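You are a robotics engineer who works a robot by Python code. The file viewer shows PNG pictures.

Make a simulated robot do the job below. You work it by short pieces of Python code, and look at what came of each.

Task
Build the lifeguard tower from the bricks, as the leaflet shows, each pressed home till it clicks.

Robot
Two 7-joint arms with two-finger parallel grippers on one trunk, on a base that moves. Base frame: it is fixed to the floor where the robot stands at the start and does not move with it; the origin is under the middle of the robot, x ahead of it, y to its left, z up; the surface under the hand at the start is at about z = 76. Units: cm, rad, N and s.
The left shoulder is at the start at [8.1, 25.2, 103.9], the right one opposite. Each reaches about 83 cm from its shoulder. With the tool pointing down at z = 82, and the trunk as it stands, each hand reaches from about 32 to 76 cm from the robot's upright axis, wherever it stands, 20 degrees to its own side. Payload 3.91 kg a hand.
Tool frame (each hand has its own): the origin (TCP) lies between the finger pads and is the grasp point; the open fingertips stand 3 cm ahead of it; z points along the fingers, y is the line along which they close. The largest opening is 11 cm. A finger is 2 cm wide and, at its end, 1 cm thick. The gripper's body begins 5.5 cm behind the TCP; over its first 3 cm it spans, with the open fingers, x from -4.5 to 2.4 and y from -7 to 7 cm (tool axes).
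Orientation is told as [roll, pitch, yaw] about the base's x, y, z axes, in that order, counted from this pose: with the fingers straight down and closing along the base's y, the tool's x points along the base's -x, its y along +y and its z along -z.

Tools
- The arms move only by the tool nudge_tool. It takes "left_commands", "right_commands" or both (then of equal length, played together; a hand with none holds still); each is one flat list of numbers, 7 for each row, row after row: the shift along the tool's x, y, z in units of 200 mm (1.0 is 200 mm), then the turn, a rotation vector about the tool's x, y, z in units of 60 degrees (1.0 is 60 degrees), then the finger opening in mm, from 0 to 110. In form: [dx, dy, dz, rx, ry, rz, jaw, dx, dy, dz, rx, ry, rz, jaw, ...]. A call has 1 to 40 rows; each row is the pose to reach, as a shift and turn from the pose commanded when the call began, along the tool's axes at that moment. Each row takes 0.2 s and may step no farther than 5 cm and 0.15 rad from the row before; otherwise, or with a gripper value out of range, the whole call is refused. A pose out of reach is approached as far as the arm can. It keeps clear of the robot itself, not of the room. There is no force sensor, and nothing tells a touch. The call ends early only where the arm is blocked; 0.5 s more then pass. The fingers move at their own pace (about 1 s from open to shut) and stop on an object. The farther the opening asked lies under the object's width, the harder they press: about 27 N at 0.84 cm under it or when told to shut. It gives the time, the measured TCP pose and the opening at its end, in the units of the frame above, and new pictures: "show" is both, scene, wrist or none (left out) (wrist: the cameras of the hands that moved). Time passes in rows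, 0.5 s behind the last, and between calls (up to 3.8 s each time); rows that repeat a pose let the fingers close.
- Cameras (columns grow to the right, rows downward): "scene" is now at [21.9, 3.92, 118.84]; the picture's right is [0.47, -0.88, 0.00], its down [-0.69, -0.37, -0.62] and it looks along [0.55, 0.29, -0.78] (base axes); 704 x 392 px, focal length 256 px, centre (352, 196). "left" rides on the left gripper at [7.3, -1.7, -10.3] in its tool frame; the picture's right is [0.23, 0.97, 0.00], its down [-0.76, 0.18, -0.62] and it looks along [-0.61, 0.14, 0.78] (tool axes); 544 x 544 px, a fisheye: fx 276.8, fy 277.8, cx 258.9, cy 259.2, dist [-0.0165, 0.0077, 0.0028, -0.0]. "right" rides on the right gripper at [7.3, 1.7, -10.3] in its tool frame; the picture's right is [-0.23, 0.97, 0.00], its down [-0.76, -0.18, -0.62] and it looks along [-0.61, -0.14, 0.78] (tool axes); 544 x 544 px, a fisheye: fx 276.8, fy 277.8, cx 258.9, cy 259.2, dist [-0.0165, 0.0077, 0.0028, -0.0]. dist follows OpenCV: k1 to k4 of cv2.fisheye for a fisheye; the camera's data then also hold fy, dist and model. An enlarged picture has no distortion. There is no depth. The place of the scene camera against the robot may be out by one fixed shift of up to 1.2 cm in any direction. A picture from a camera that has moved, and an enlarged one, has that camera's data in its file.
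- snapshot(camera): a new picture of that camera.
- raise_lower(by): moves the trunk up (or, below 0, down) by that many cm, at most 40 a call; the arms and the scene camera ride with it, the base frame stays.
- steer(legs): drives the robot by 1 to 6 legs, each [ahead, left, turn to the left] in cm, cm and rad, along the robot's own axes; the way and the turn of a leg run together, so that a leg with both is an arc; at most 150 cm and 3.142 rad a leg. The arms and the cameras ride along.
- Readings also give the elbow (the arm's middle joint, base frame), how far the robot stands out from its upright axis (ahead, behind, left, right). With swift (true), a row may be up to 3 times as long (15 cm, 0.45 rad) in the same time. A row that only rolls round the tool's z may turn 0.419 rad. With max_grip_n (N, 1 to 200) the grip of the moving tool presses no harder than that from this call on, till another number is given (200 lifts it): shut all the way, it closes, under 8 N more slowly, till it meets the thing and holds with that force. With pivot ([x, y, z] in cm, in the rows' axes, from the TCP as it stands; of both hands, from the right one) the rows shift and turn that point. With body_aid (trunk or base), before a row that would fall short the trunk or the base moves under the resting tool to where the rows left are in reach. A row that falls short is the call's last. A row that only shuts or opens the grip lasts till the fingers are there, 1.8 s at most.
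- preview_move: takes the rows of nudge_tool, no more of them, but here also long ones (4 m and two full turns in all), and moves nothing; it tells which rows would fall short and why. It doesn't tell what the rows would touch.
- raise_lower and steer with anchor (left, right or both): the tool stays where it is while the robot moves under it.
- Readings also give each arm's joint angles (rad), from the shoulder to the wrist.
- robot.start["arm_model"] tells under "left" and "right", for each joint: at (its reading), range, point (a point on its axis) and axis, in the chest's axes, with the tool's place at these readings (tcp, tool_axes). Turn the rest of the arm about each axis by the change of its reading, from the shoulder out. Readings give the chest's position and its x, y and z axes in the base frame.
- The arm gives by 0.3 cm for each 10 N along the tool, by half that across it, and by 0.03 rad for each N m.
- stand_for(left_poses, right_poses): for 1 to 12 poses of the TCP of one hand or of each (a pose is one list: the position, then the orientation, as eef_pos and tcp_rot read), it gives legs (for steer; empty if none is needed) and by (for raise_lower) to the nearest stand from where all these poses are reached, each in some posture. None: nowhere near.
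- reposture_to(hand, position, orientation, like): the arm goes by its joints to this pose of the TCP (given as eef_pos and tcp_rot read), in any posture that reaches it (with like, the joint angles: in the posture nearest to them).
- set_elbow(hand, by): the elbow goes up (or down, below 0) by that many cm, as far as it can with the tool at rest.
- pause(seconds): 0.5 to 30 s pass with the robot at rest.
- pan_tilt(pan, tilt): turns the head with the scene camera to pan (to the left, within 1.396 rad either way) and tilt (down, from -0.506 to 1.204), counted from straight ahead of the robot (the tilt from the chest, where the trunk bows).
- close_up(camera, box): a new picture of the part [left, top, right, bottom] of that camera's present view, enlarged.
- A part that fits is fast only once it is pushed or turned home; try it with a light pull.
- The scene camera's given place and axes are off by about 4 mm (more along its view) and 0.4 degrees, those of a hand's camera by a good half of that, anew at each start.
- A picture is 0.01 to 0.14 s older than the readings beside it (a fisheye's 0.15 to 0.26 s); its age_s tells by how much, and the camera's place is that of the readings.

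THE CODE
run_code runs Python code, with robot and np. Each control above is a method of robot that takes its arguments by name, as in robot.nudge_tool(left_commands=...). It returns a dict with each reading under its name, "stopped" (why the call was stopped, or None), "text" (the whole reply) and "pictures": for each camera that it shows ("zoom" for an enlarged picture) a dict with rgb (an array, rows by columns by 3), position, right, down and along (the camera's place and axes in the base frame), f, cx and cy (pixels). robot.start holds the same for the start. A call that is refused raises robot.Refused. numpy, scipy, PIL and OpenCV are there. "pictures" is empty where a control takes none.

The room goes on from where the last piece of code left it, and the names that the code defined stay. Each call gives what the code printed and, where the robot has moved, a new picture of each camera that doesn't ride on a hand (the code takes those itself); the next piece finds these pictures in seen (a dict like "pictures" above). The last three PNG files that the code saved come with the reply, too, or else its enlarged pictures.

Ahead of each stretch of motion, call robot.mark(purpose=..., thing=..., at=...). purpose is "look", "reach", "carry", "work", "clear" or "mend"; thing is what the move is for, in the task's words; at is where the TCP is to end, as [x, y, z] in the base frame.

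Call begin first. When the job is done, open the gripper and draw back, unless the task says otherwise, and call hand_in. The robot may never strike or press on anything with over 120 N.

Request:
begin()

```text
The code runs in /workdir/runs/start0.
clock: 0.0
left_eef_pos: [40.81, 43.85, 110.53]
left_tcp_rot: [-0.001, 0.0, -0.001]
left_width: 10.98
left_joint angles: [0.422, 2.04, 0.59, 1.759, 2.121, -1.838, 0.445]
left_elbow: [13.2, 54.3, 119.98]
right_eef_pos: [48.16, 1.71, 100.43]
right_tcp_rot: [0.001, 0.0, 0.0]
right_width: 10.99
right_joint angles: [2.258, 0.117, -1.227, 1.515, -1.485, 1.93, -1.71]
right_elbow: [41.56, -26.41, 108.43]
trunk travel left (down, up): [-30.0, 21.4]
robot x, y, heading: [0.03, -0.17, 0.003]
stands out: [52.8, 31.6, 61.8, 33.0]
chest position: [6.5, 0.1, 105.02]
chest axes: [[0.8328, 0.0, -0.5536], [0.0, 1.0, 0.0], [0.5536, 0.0, 0.8328]]
head pan, tilt: [0.489, 0.902]
at 0 s; pictures: scene
```

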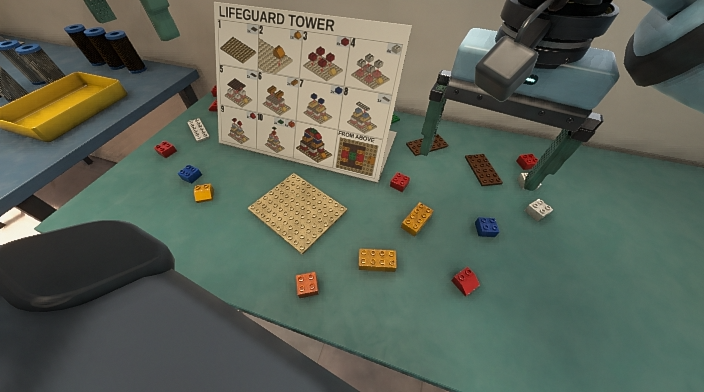

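```python
import json
print({k:v for k,v in robot.start.items() if k not in('pictures','text')})
p=robot.start['pictures']['scene']
print({k:v for k,v in p.items() if k!='rgb'})
r=robot.close_up(camera='scene',box=[205,0,415,190])
print(r['pictures']['zoom']['rgb'].shape)
print(r['text'])
```

```text
{'stopped': None, 'clock': 0.0, 'left_eef_pos': [40.81, 43.85, 110.53], 'left_tcp_rot': [-0.001, 0.0, -0.001], 'left_width': 10.98, 'left_joint angles': [0.422, 2.04, 0.59, 1.759, 2.121, -1.838, 0.445], 'left_elbow': [13.2, 54.3, 119.98], 'right_eef_pos': [48.16, 1.71, 100.43], 'right_tcp_rot': [0.001, 0.0, 0.0], 'right_width': 10.99, 'right_joint angles': [2.258, 0.117, -1.227, 1.515, -1.485, 1.93, -1.71], 'right_elbow': [41.56, -26.41, 108.43], 'trunk travel left (down, up)': [-30.0, 21.4], 'robot x, y, heading': [0.03, -0.17, 0.003], 'stands out': [52.8, 31.6, 61.8, 33.0], 'chest position': [6.5, 0.1, 105.02], 'chest axes': [[0.8328, 0.0, -0.5536], [0.0, 1.0, 0.0], [0.5536, 0.0, 0.8328]], 'head pan, tilt': [0.489, 0.902], 'arm_model': {'left': {'at': [0.42254, 2.03977, 0.59079, 1.75982, 2.12092, -1.83801, 0.44576], 'range': [[-1.15192, 2.96706], [-0.40143, 2.56563], [-2.56563, 2.56563], [0.03491, 2.51327], [-2.86234, 2.86234], [-2.00713, 2.00713], [-3.00197, 3.00197]], 'point': [[2.0, 18.2, 0.0], [2.0, 25.2, 0.0], [0.15, 34.11, 4.12], [-2.51, 54.13, 16.1], [2.95, 52.54, 24.66], [15.04, 43.87, 39.33], [18.08, 43.87, 34.75]], 'axis': [[0.0, -1.0, 0.0], [0.9121, 0.0, 0.41], [0.1853, -0.892, -0.4122], [0.8118, 0.3753, -0.4473], [-0.5787, 0.4149, -0.7021], [-0.3579, -0.9028, -0.2384], [-0.5539, -0.0003, 0.8326]], 'slides': [False, False, False, False, False, False, False], 'tcp': [25.56, 43.88, 23.51], 'tool_axes': [[-0.8326, -0.0012, -0.5539], [-0.0011, 1.0, -0.0004], [0.5539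, 0.0003, -0.8326]]}, 'right': {'at': [2.25863, 0.11676, -1.22697, 1.51407, -1.4844, 1.93068, -1.7113], 'range': [[-1.15192, 2.96706], [-0.40143, 2.56563], [-2.56563, 2.56563], [0.03491, 2.51327], [-2.86234, 2.86234], [-2.00713, 2.00713], [-3.00197, 3.00197]], 'point': [[2.0, -18.2, 0.0], [2.0, -25.2, 0.0], [9.66, -26.36, 6.3], [27.15, -26.27, 21.98], [28.63, -17.67, 27.4], [26.84, 1.69, 35.03], [29.88, 1.69, 30.45]], 'axis': [[0.0, -1.0, 0.0], [0.6349, 0.0, -0.7726], [0.7673, -0.1166, 0.6306], [-0.6281, -0.3348, 0.7024], [-0.0855, 0.927, 0.3653], [-0.8247, 0.1398, -0.548], [0.5534, -0.0007, -0.8329]], 'slides': [False, False, False, False, False, False, False], 'tcp': [37.36, 1.68, 19.2], 'tool_axes': [[-0.8329, -0.0001, -0.5534], [0.0003, 1.0, -0.0006], [0.5534, -0.0007, -0.8329]]}}}
{'position': array([ 21.9 ,   3.92, 118.84]), 'right': array([ 0.4687, -0.8833,  0.    ]), 'down': array([-0.693 , -0.3677, -0.6202]), 'along': array([ 0.5478,  0.2907, -0.7845]), 'f': 255.6, 'cx': 352.0, 'cy': 196.0, 'age_s': 0.115}
(392, 704, 3)
2.06 times; it has an f, cx and cy of its own
at 0 s; pictures: 002_zoom.png
```

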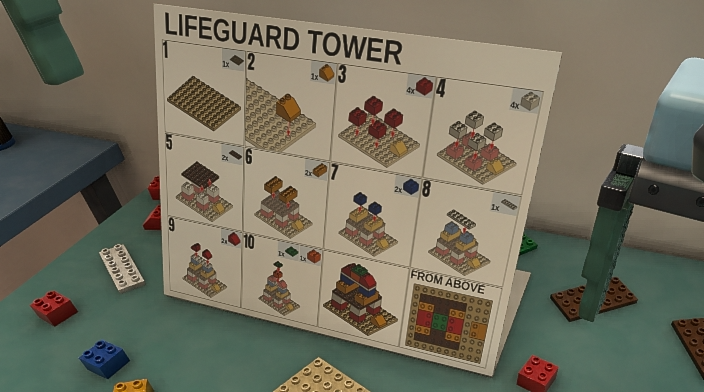

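```python
from PIL import Image
import cv2, os
def zoom(box,cam='scene'):
    r=robot.close_up(camera=cam,box=[float(b) for b in box]); return r['pictures']['zoom']
def save(a,n):
    Image.fromarray(np.asarray(a).astype(np.uint8)).save(n)
Z=[]
for i,b in enumerate([[212,15,330,81],[295,25,413,91],[212,62,330,128]]):
    z=zoom(b); Z.append(z); save(cv2.resize(z['rgb'],None,fx=2,fy=2,interpolation=cv2.INTER_CUBIC),f'z{i}.png')
print(os.getcwd(), os.listdir('.'))
```

```text
/workdir/runs/start0 ['now.json', '.link', '.new', '.mark', 'z0.png', '.shown', 'z1.png', 'printed.txt', 'pics', 'z2.png']
at 0 s; pictures: z0.png, z1.png, z2.png
```

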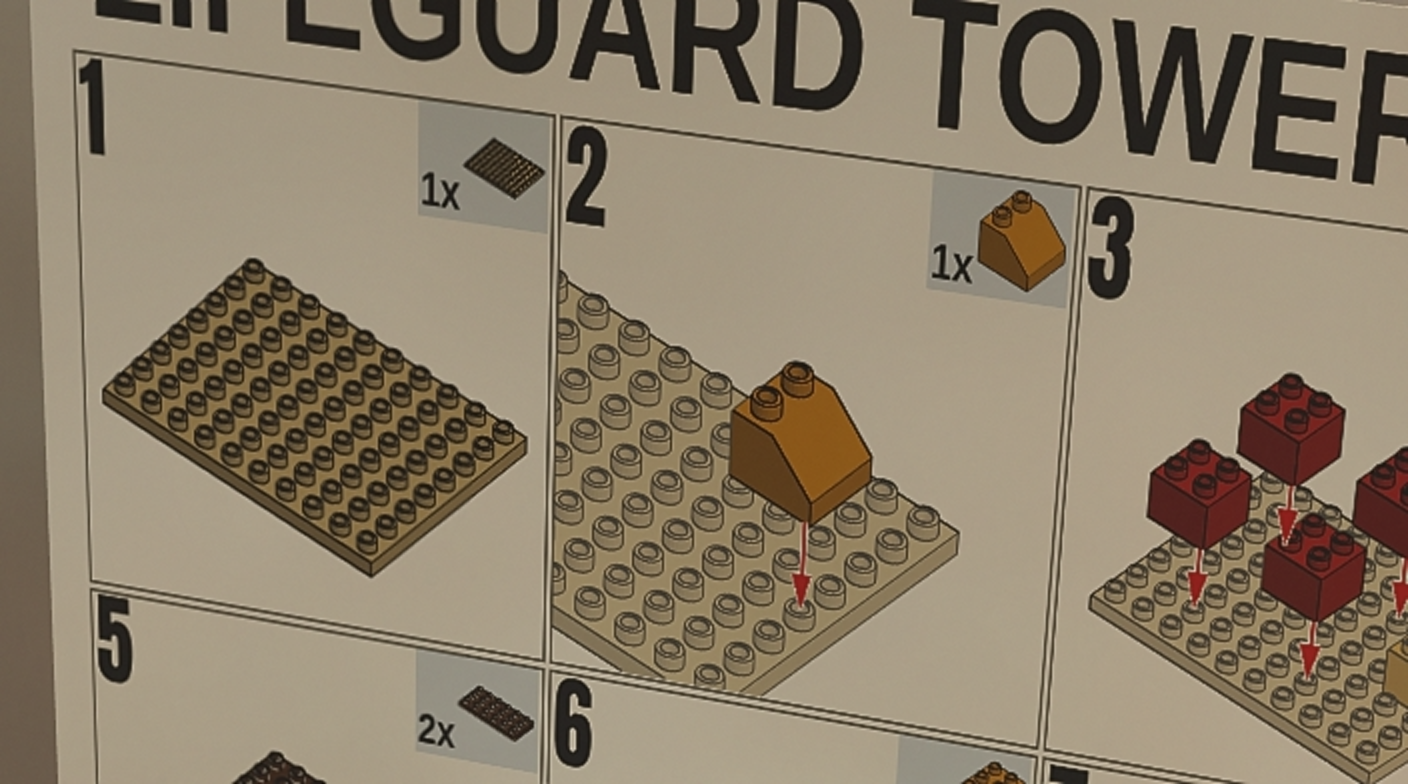

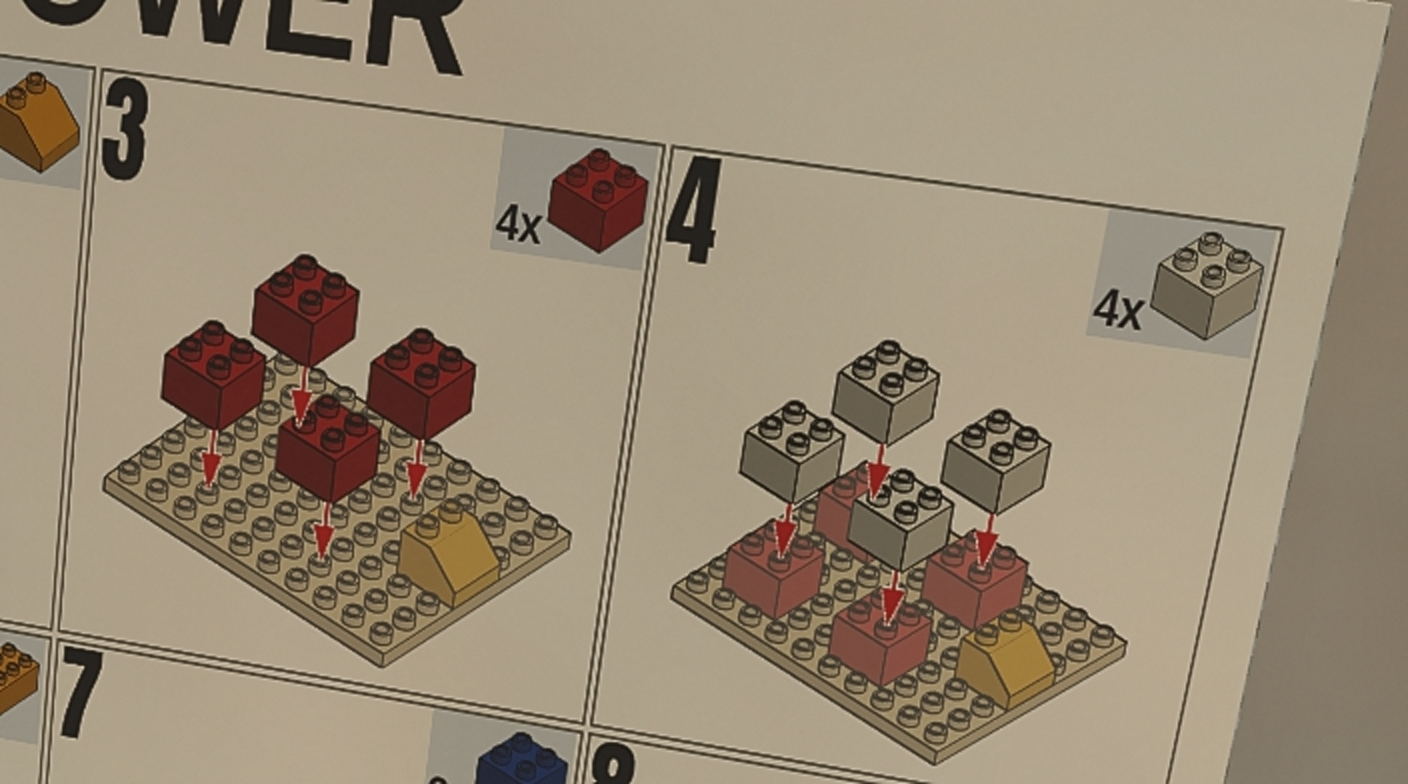

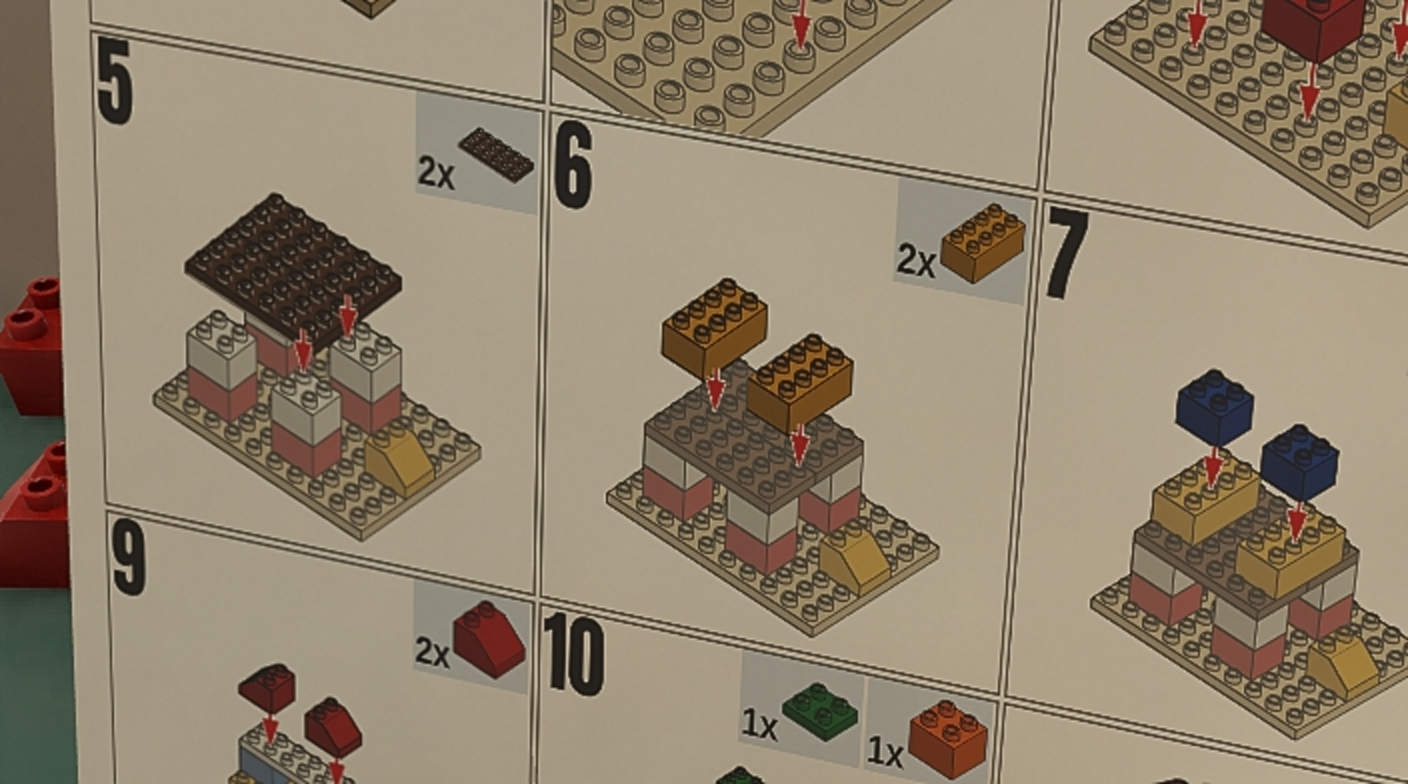

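```python
for i,b in enumerate([[290,75,408,141],[212,100,330,166],[282,118,400,184]]):
    z=zoom(b); Z.append(z); save(cv2.resize(z['rgb'],None,fx=2,fy=2,interpolation=cv2.INTER_CUBIC),f'z{i}.png')
```

```text
at 0 s; pictures: z0.png, z1.png, z2.png
```

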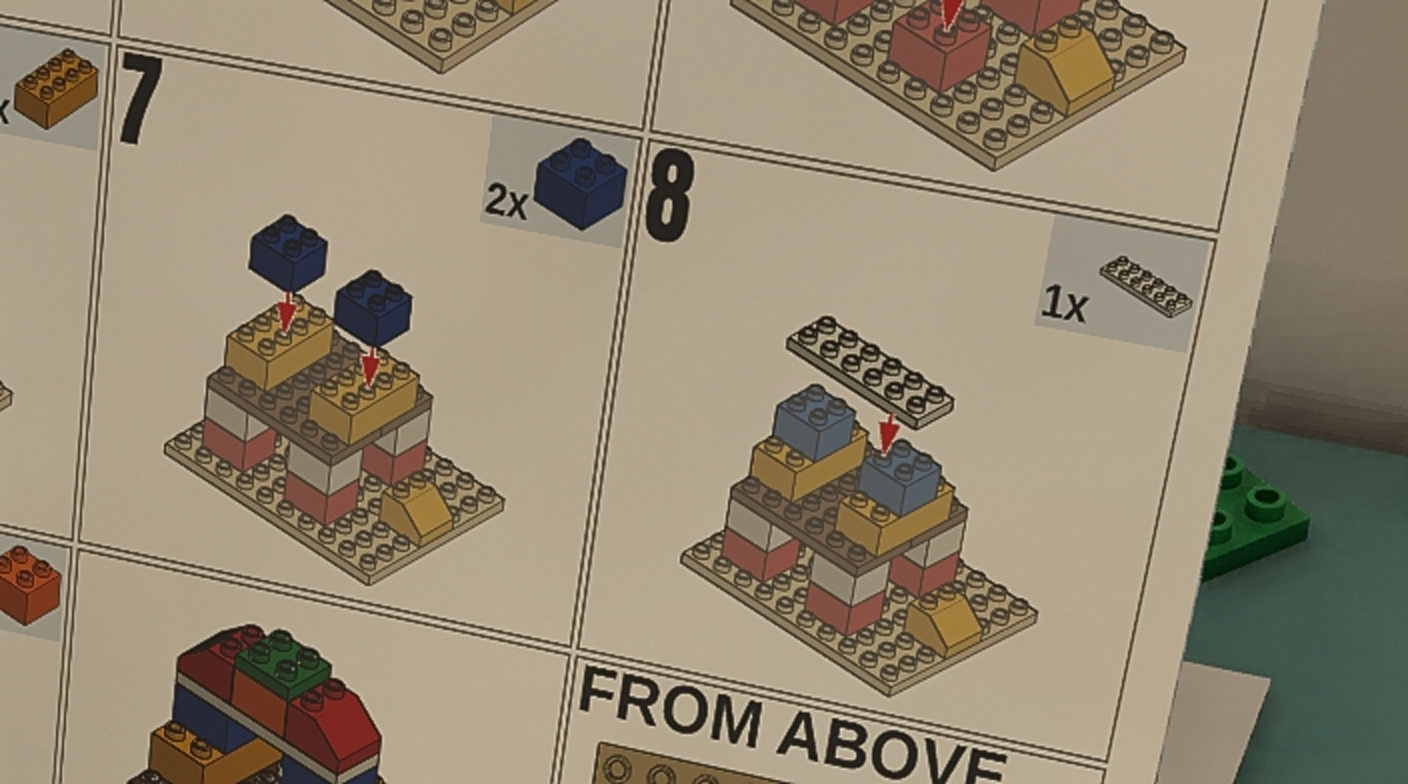

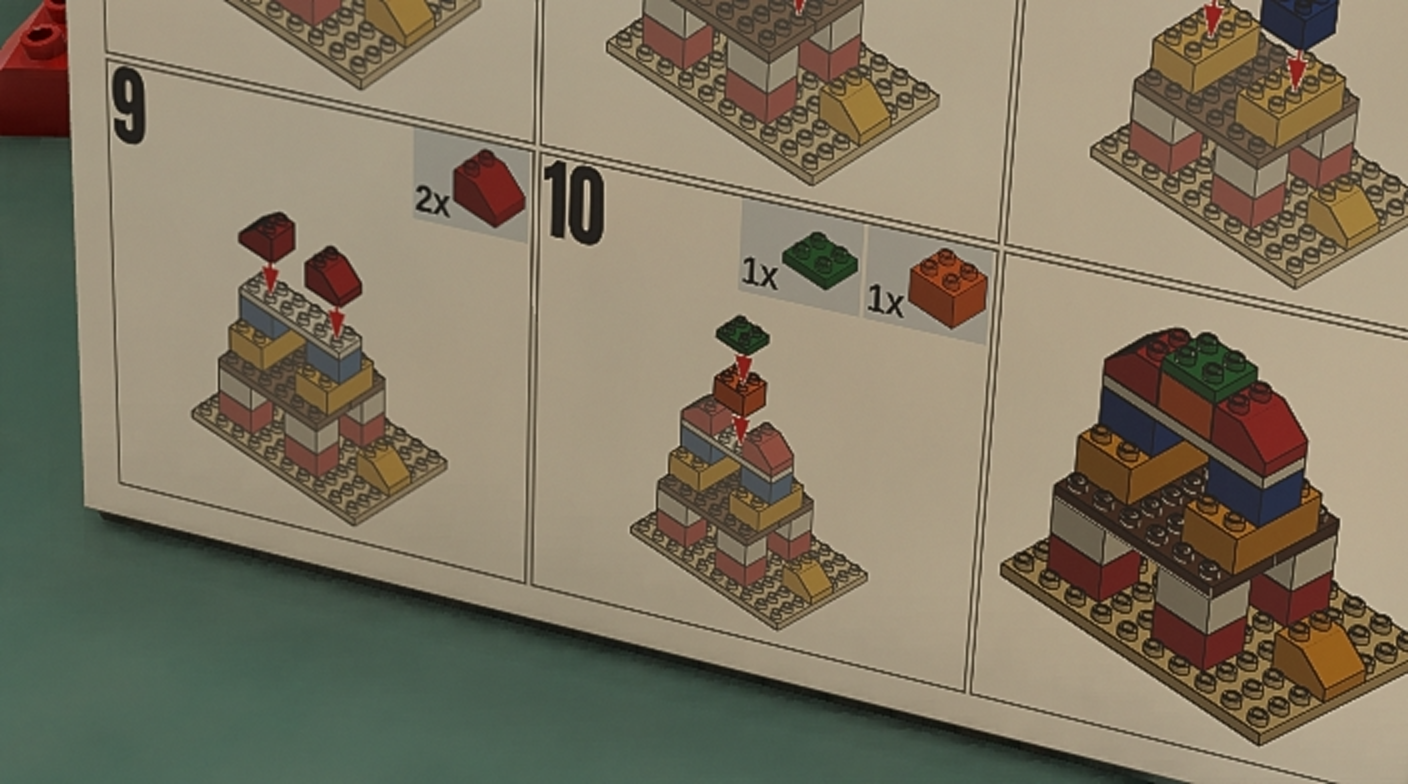

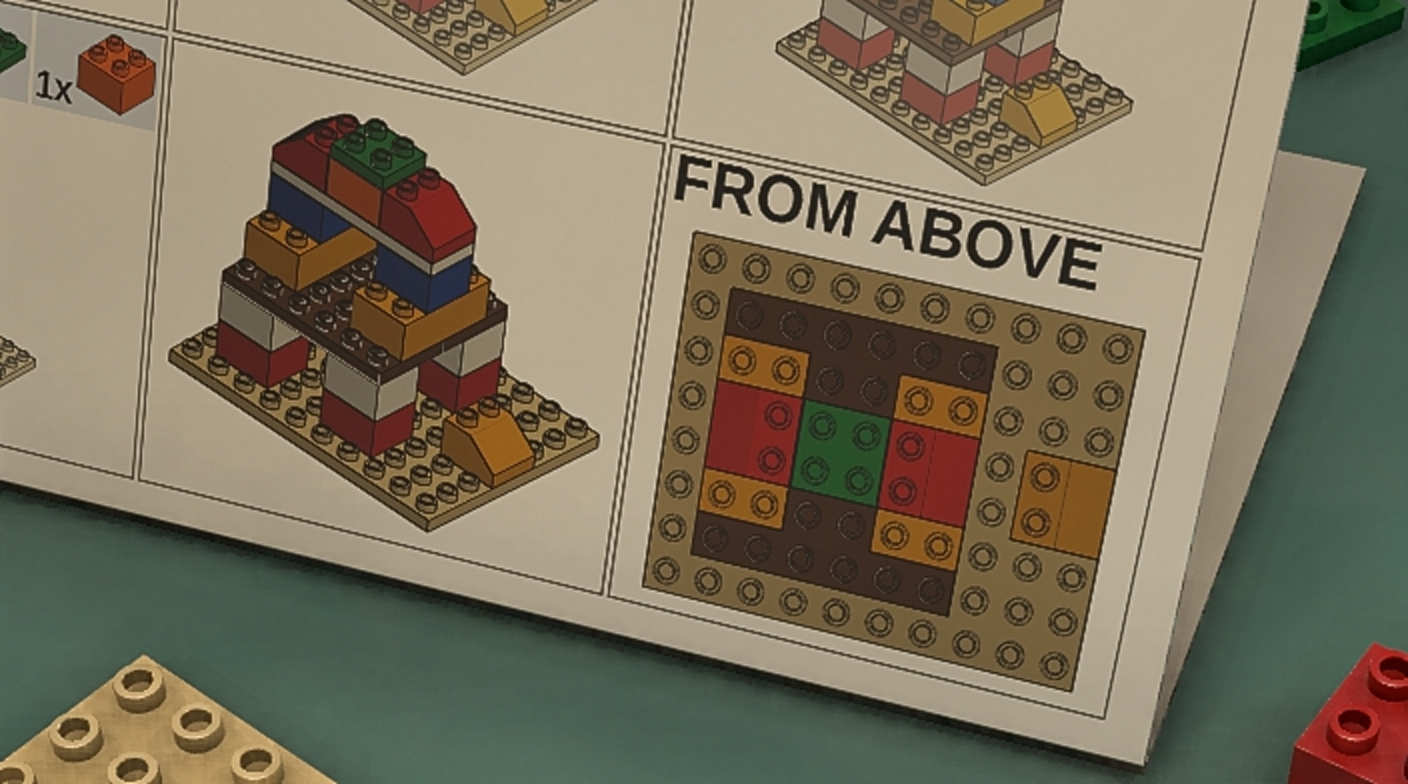

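```python
z=zoom([215,66,275,112]); save(cv2.resize(z['rgb'],None,fx=2,fy=2,interpolation=cv2.INTER_CUBIC),'z0.png')
L0=robot.snapshot(camera='left')['pictures']['left']; R0=robot.snapshot(camera='right')['pictures']['right']
print({k:v for k,v in L0.items() if k!='rgb'});print({k:v for k,v in R0.items() if k!='rgb'})
save(cv2.resize(L0['rgb'],None,fx=2,fy=2,interpolation=cv2.INTER_CUBIC),'z1.png');save(cv2.resize(R0['rgb'],None,fx=2,fy=2,interpolation=cv2.INTER_CUBIC),'z2.png')
```

```text
{'position': array([ 33.37,  42.09, 120.72]), 'right': array([-2.281e-01,  9.736e-01,  3.000e-04]), 'down': array([0.7611, 0.1782, 0.6237]), 'along': array([ 0.6072,  0.1425, -0.7817]), 'f': 276.8, 'cx': 258.9, 'cy': 259.2, 'fy': 277.8, 'dist': array([-0.0165,  0.0077,  0.0028, -0.    ]), 'model': 'fisheye', 'age_s': 0.225}
{'position': array([ 40.83,   3.47, 110.62]), 'right': array([2.261e-01, 9.741e-01, 4.000e-04]), 'down': array([ 0.7622, -0.1772,  0.6227]), 'along': array([ 0.6066, -0.1405, -0.7825]), 'f': 276.8, 'cx': 258.9, 'cy': 259.2, 'fy': 277.8, 'dist': array([-0.0165,  0.0077,  0.0028, -0.    ]), 'model': 'fisheye', 'age_s': 0.233}
at 0 s; pictures: z0.png, z1.png, z2.png
```

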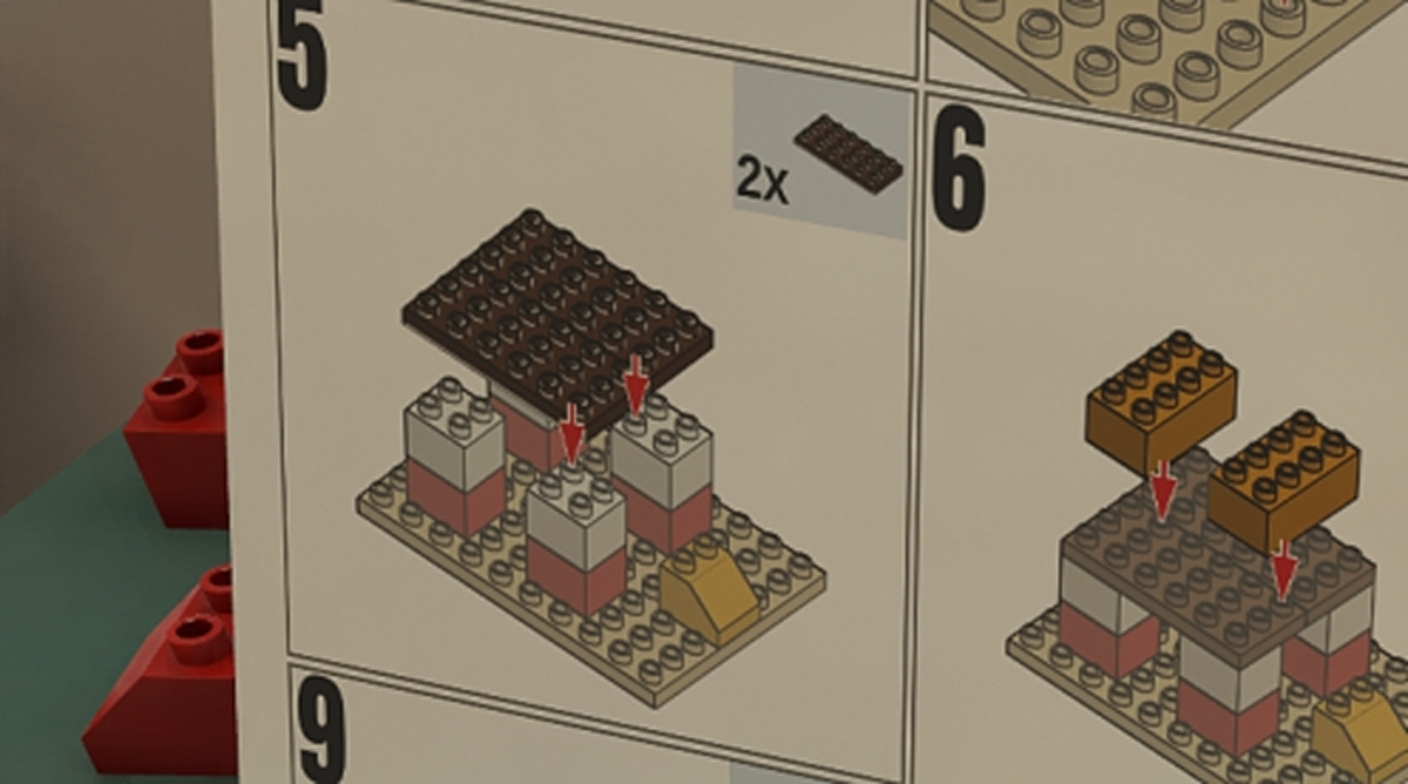

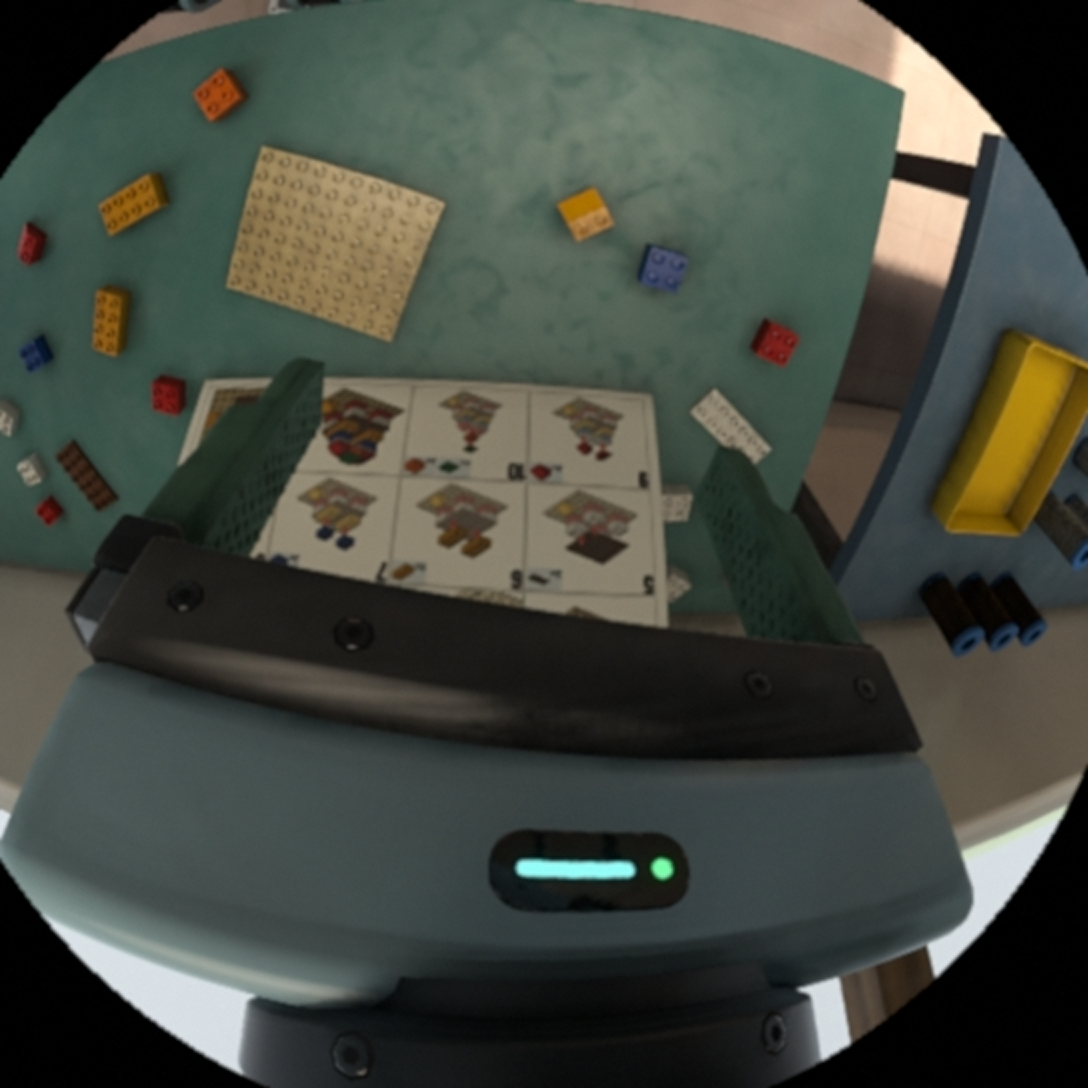

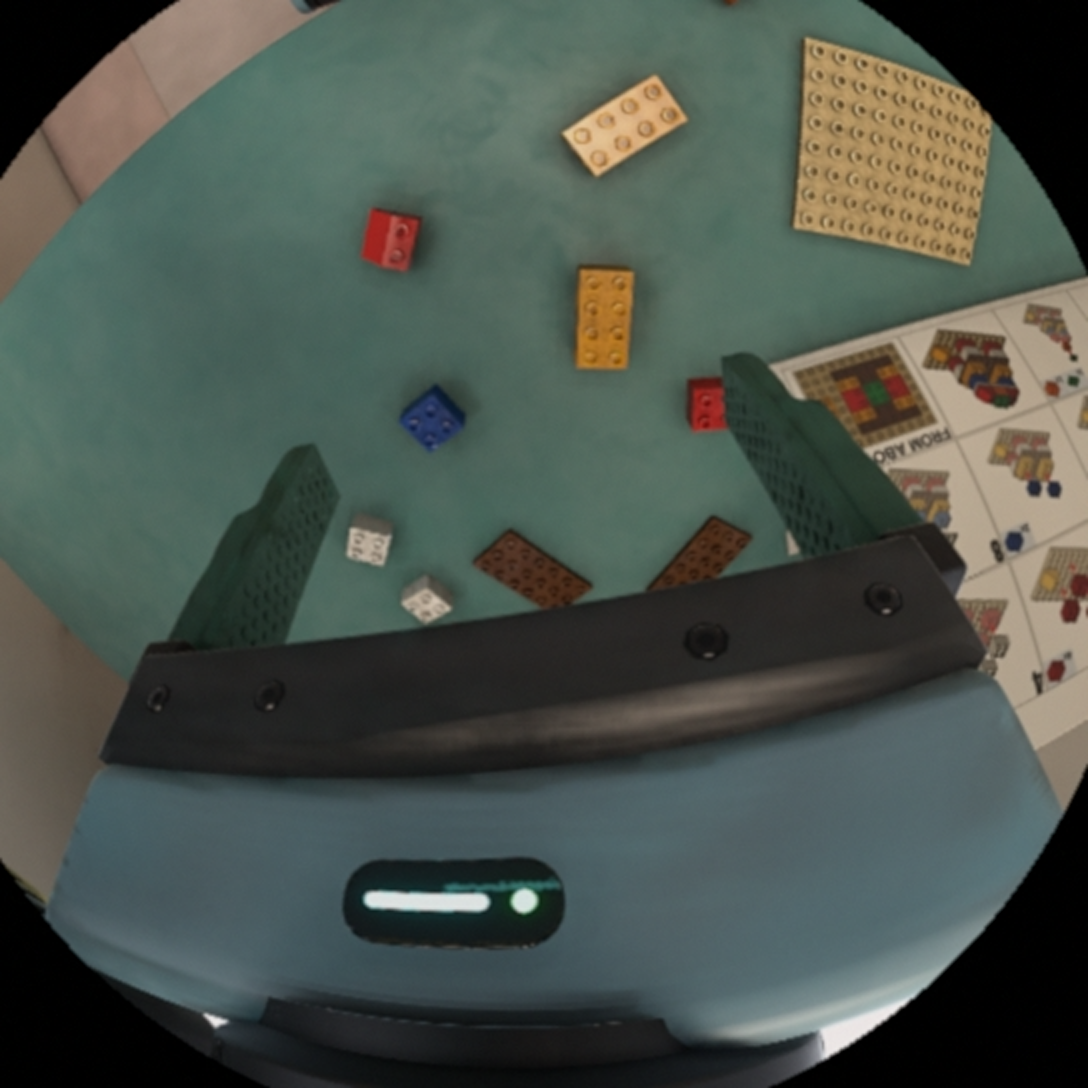

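```python
S={}
for i,b in enumerate([[130,70,330,215],[370,100,570,235],[230,165,500,310]]):
    z=zoom(b); S[i]=z; save(cv2.resize(z['rgb'],None,fx=2,fy=2,interpolation=cv2.INTER_CUBIC),f'z{i}.png'); print({k:v for k,v in z.items() if k!='rgb'}, z['rgb'].shape)
```

```text
{'position': array([ 21.9 ,   3.92, 118.84]), 'right': array([ 0.4687, -0.8833,  0.    ]), 'down': array([-0.693 , -0.3677, -0.6202]), 'along': array([ 0.5478,  0.2907, -0.7845]), 'f': 690.9, 'cx': 681.8, 'cy': 340.6, 'age_s': 0.115} (392, 704, 3)
{'position': array([ 21.9 ,   3.92, 118.84]), 'right': array([ 0.4687, -0.8833,  0.    ]), 'down': array([-0.693 , -0.3677, -0.6202]), 'along': array([ 0.5478,  0.2907, -0.7845]), 'f': 742.1, 'cx': 9.4, 'cy': 278.8, 'age_s': 0.115} (392, 704, 3)
{'position': array([ 21.9 ,   3.92, 118.84]), 'right': array([ 0.4687, -0.8833,  0.    ]), 'down': array([-0.693 , -0.3677, -0.6202]), 'along': array([ 0.5478,  0.2907, -0.7845]), 'f': 666.4, 'cx': 318.1, 'cy': 87.8, 'age_s': 0.115} (392, 704, 3)
at 0 s; pictures: z0.png, z1.png, z2.png
```

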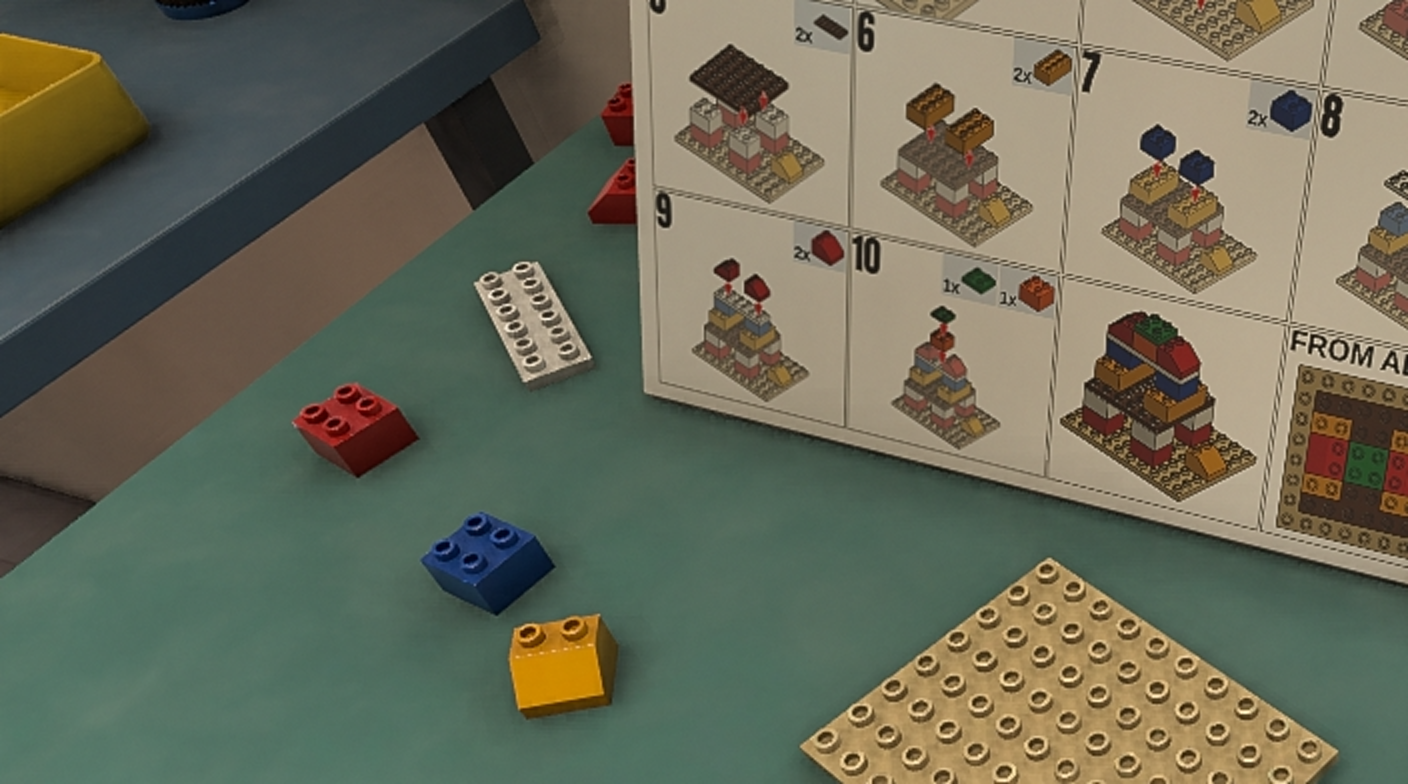

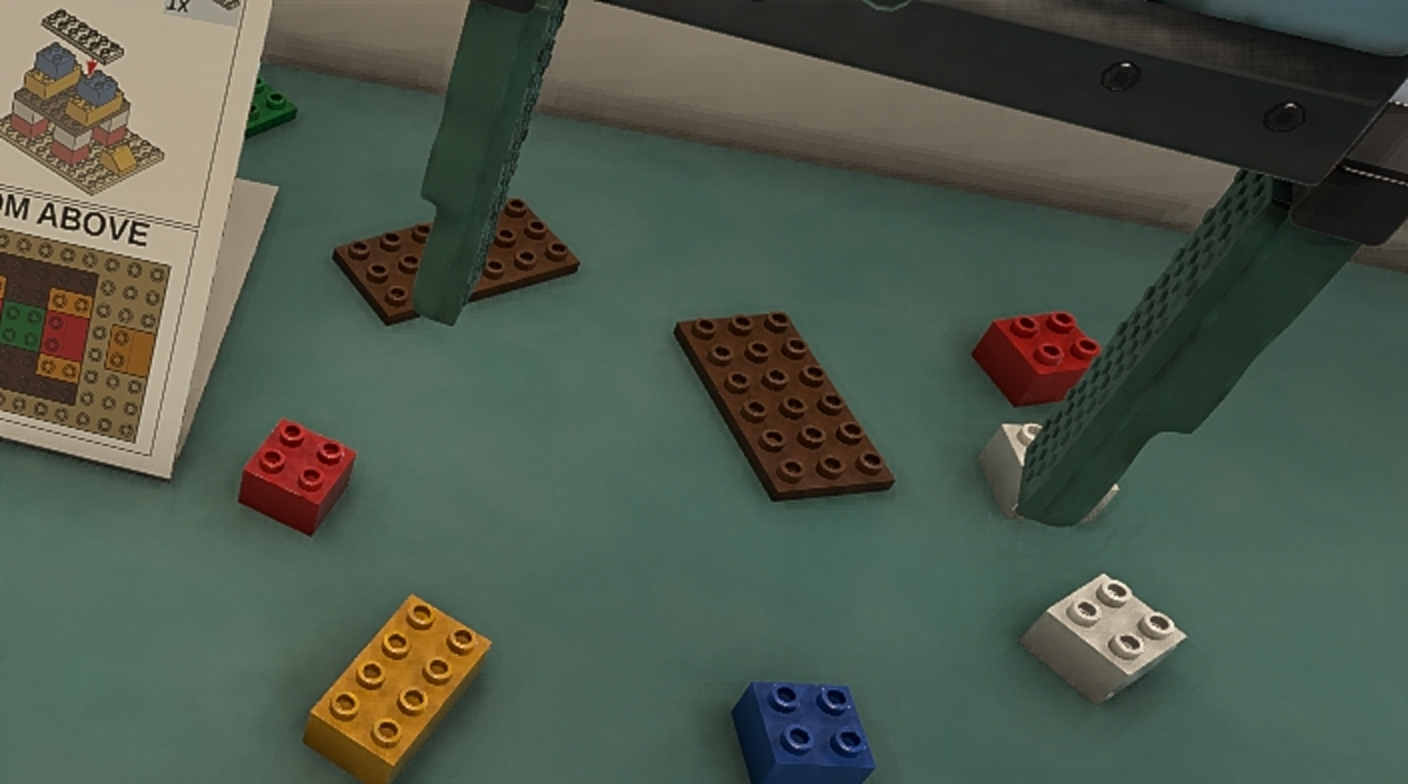

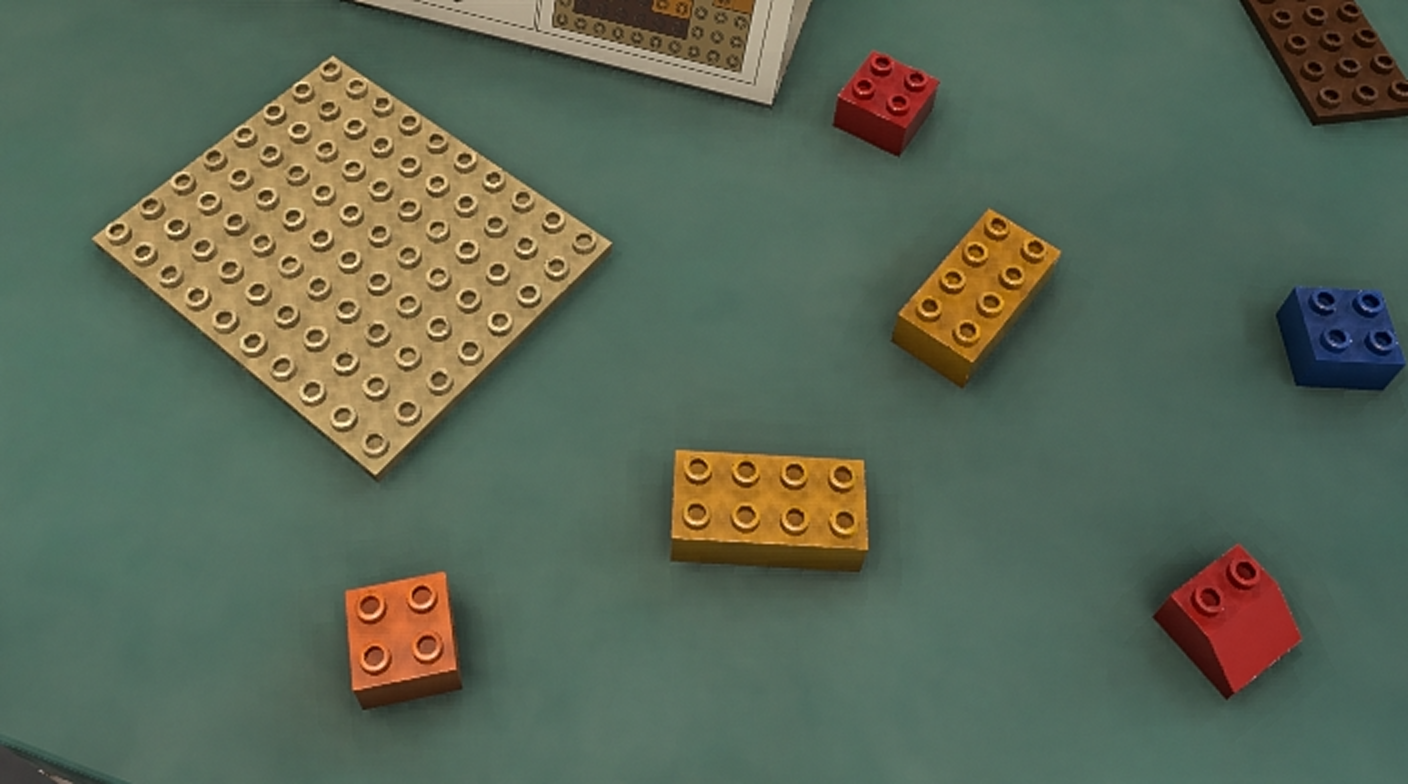

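```python
from scipy.spatial.transform import Rotation as Rot
from scipy.optimize import least_squares
def camR(c):
    M=np.array([c['right'],c['down'],c['along']],float)
    U,_,Vt=np.linalg.svd(M); return U@Vt
def proj(c,P):
    P=np.asarray(P,float); q=(P-np.asarray(c['position']))@camR(c).T
    if c.get('model')=='fisheye':
        r=np.hypot(q[...,0],q[...,1]); th=np.arctan2(r,q[...,2]); k=c['dist']
        td=th*(1+k[0]*th**2+k[1]*th**4+k[2]*th**6+k[3]*th**8); s=td/np.maximum(r,1e-9)
        return np.stack([c['f']*q[...,0]*s+c['cx'],c['fy']*q[...,1]*s+c['cy']],-1)
    z=np.maximum(q[...,2],1e-3)
    return np.stack([c['f']*q[...,0]/z+c['cx'],c.get('fy',c['f'])*q[...,1]/z+c['cy']],-1)
def ray(c,uv):
    uv=np.asarray(uv,float); x=(uv[...,0]-c['cx'])/c['f']; y=(uv[...,1]-c['cy'])/c.get('fy',c['f'])
    if c.get('model')=='fisheye':
        td=np.hypot(x,y); th=td.copy(); k=c['dist']
        for _ in range(10): th=td/(1+k[0]*th**2+k[1]*th**4+k[2]*th**6+k[3]*th**8)
        s=np.sin(th)/np.maximum(td,1e-9); d=np.stack([x*s,y*s,np.cos(th)],-1)
    else:
        d=np.stack([x,y,np.ones_like(x)],-1); d/=np.linalg.norm(d,axis=-1,keepdims=True)
    return d@camR(c)
def onz(c,uv,z):
    d=ray(c,uv); p=np.asarray(c['position']); t=(z-p[2])/d[...,2]; return p+d*t[...,None]
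def topview(c,x0,x1,y0,y1,z,ppc=12,grid=5):
    xs=x1-(np.arange(int((x1-x0)*ppc))+.5)/ppc; ys=y1-(np.arange(int((y1-y0)*ppc))+.5)/ppc
    X,Y=np.meshgrid(xs,ys,indexing='ij'); uv=proj(c,np.stack([X,Y,np.full_like(X,z)],-1)).astype(np.float32)
    im=cv2.remap(np.ascontiguousarray(c['rgb']),uv[...,0]-.5,uv[...,1]-.5,cv2.INTER_CUBIC)
    if grid:
        o=im.copy()
        for x in np.arange(np.ceil(x0/grid)*grid,x1,grid):
            r=int((x1-x)*ppc); cv2.line(o,(0,r),(im.shape[1],r),(255,255,255),1)
        for y in np.arange(np.ceil(y0/grid)*grid,y1,grid):
            r=int((y1-y)*ppc); cv2.line(o,(r,0),(r,im.shape[0]),(255,255,255),1)
        im=cv2.addWeighted(im,.75,o,.25,0)
        for x in np.arange(np.ceil(x0/grid)*grid,x1,grid): cv2.putText(im,f'{x:g}',(2,int((x1-x)*ppc)),0,.45,(0,255,255),1)
        for y in np.arange(np.ceil(y0/grid)*grid,y1,grid): cv2.putText(im,f'{y:g}',(int((y1-y)*ppc),12),0,.45,(0,255,255),1)
    return im
SC0=robot.start['pictures']['scene']
save(topview(SC0,15,90,-35,80,77),'z0.png');save(topview(L0,15,90,-35,80,77),'z1.png');save(topview(R0,15,90,-35,80,77),'z2.png')
print(onz(S[2],np.array([[92,240],[333,56],[613,243],[377,479]])/2,76.2))
```

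```text
[[38.80744444 37.09256399 76.2       ]
 [51.34923429 34.61416816 76.2       ]
 [48.27325682 18.94486623 76.2       ]
 [35.66895918 21.36851833 76.2       ]]
at 0 s; pictures: z0.png, z1.png, z2.png
```

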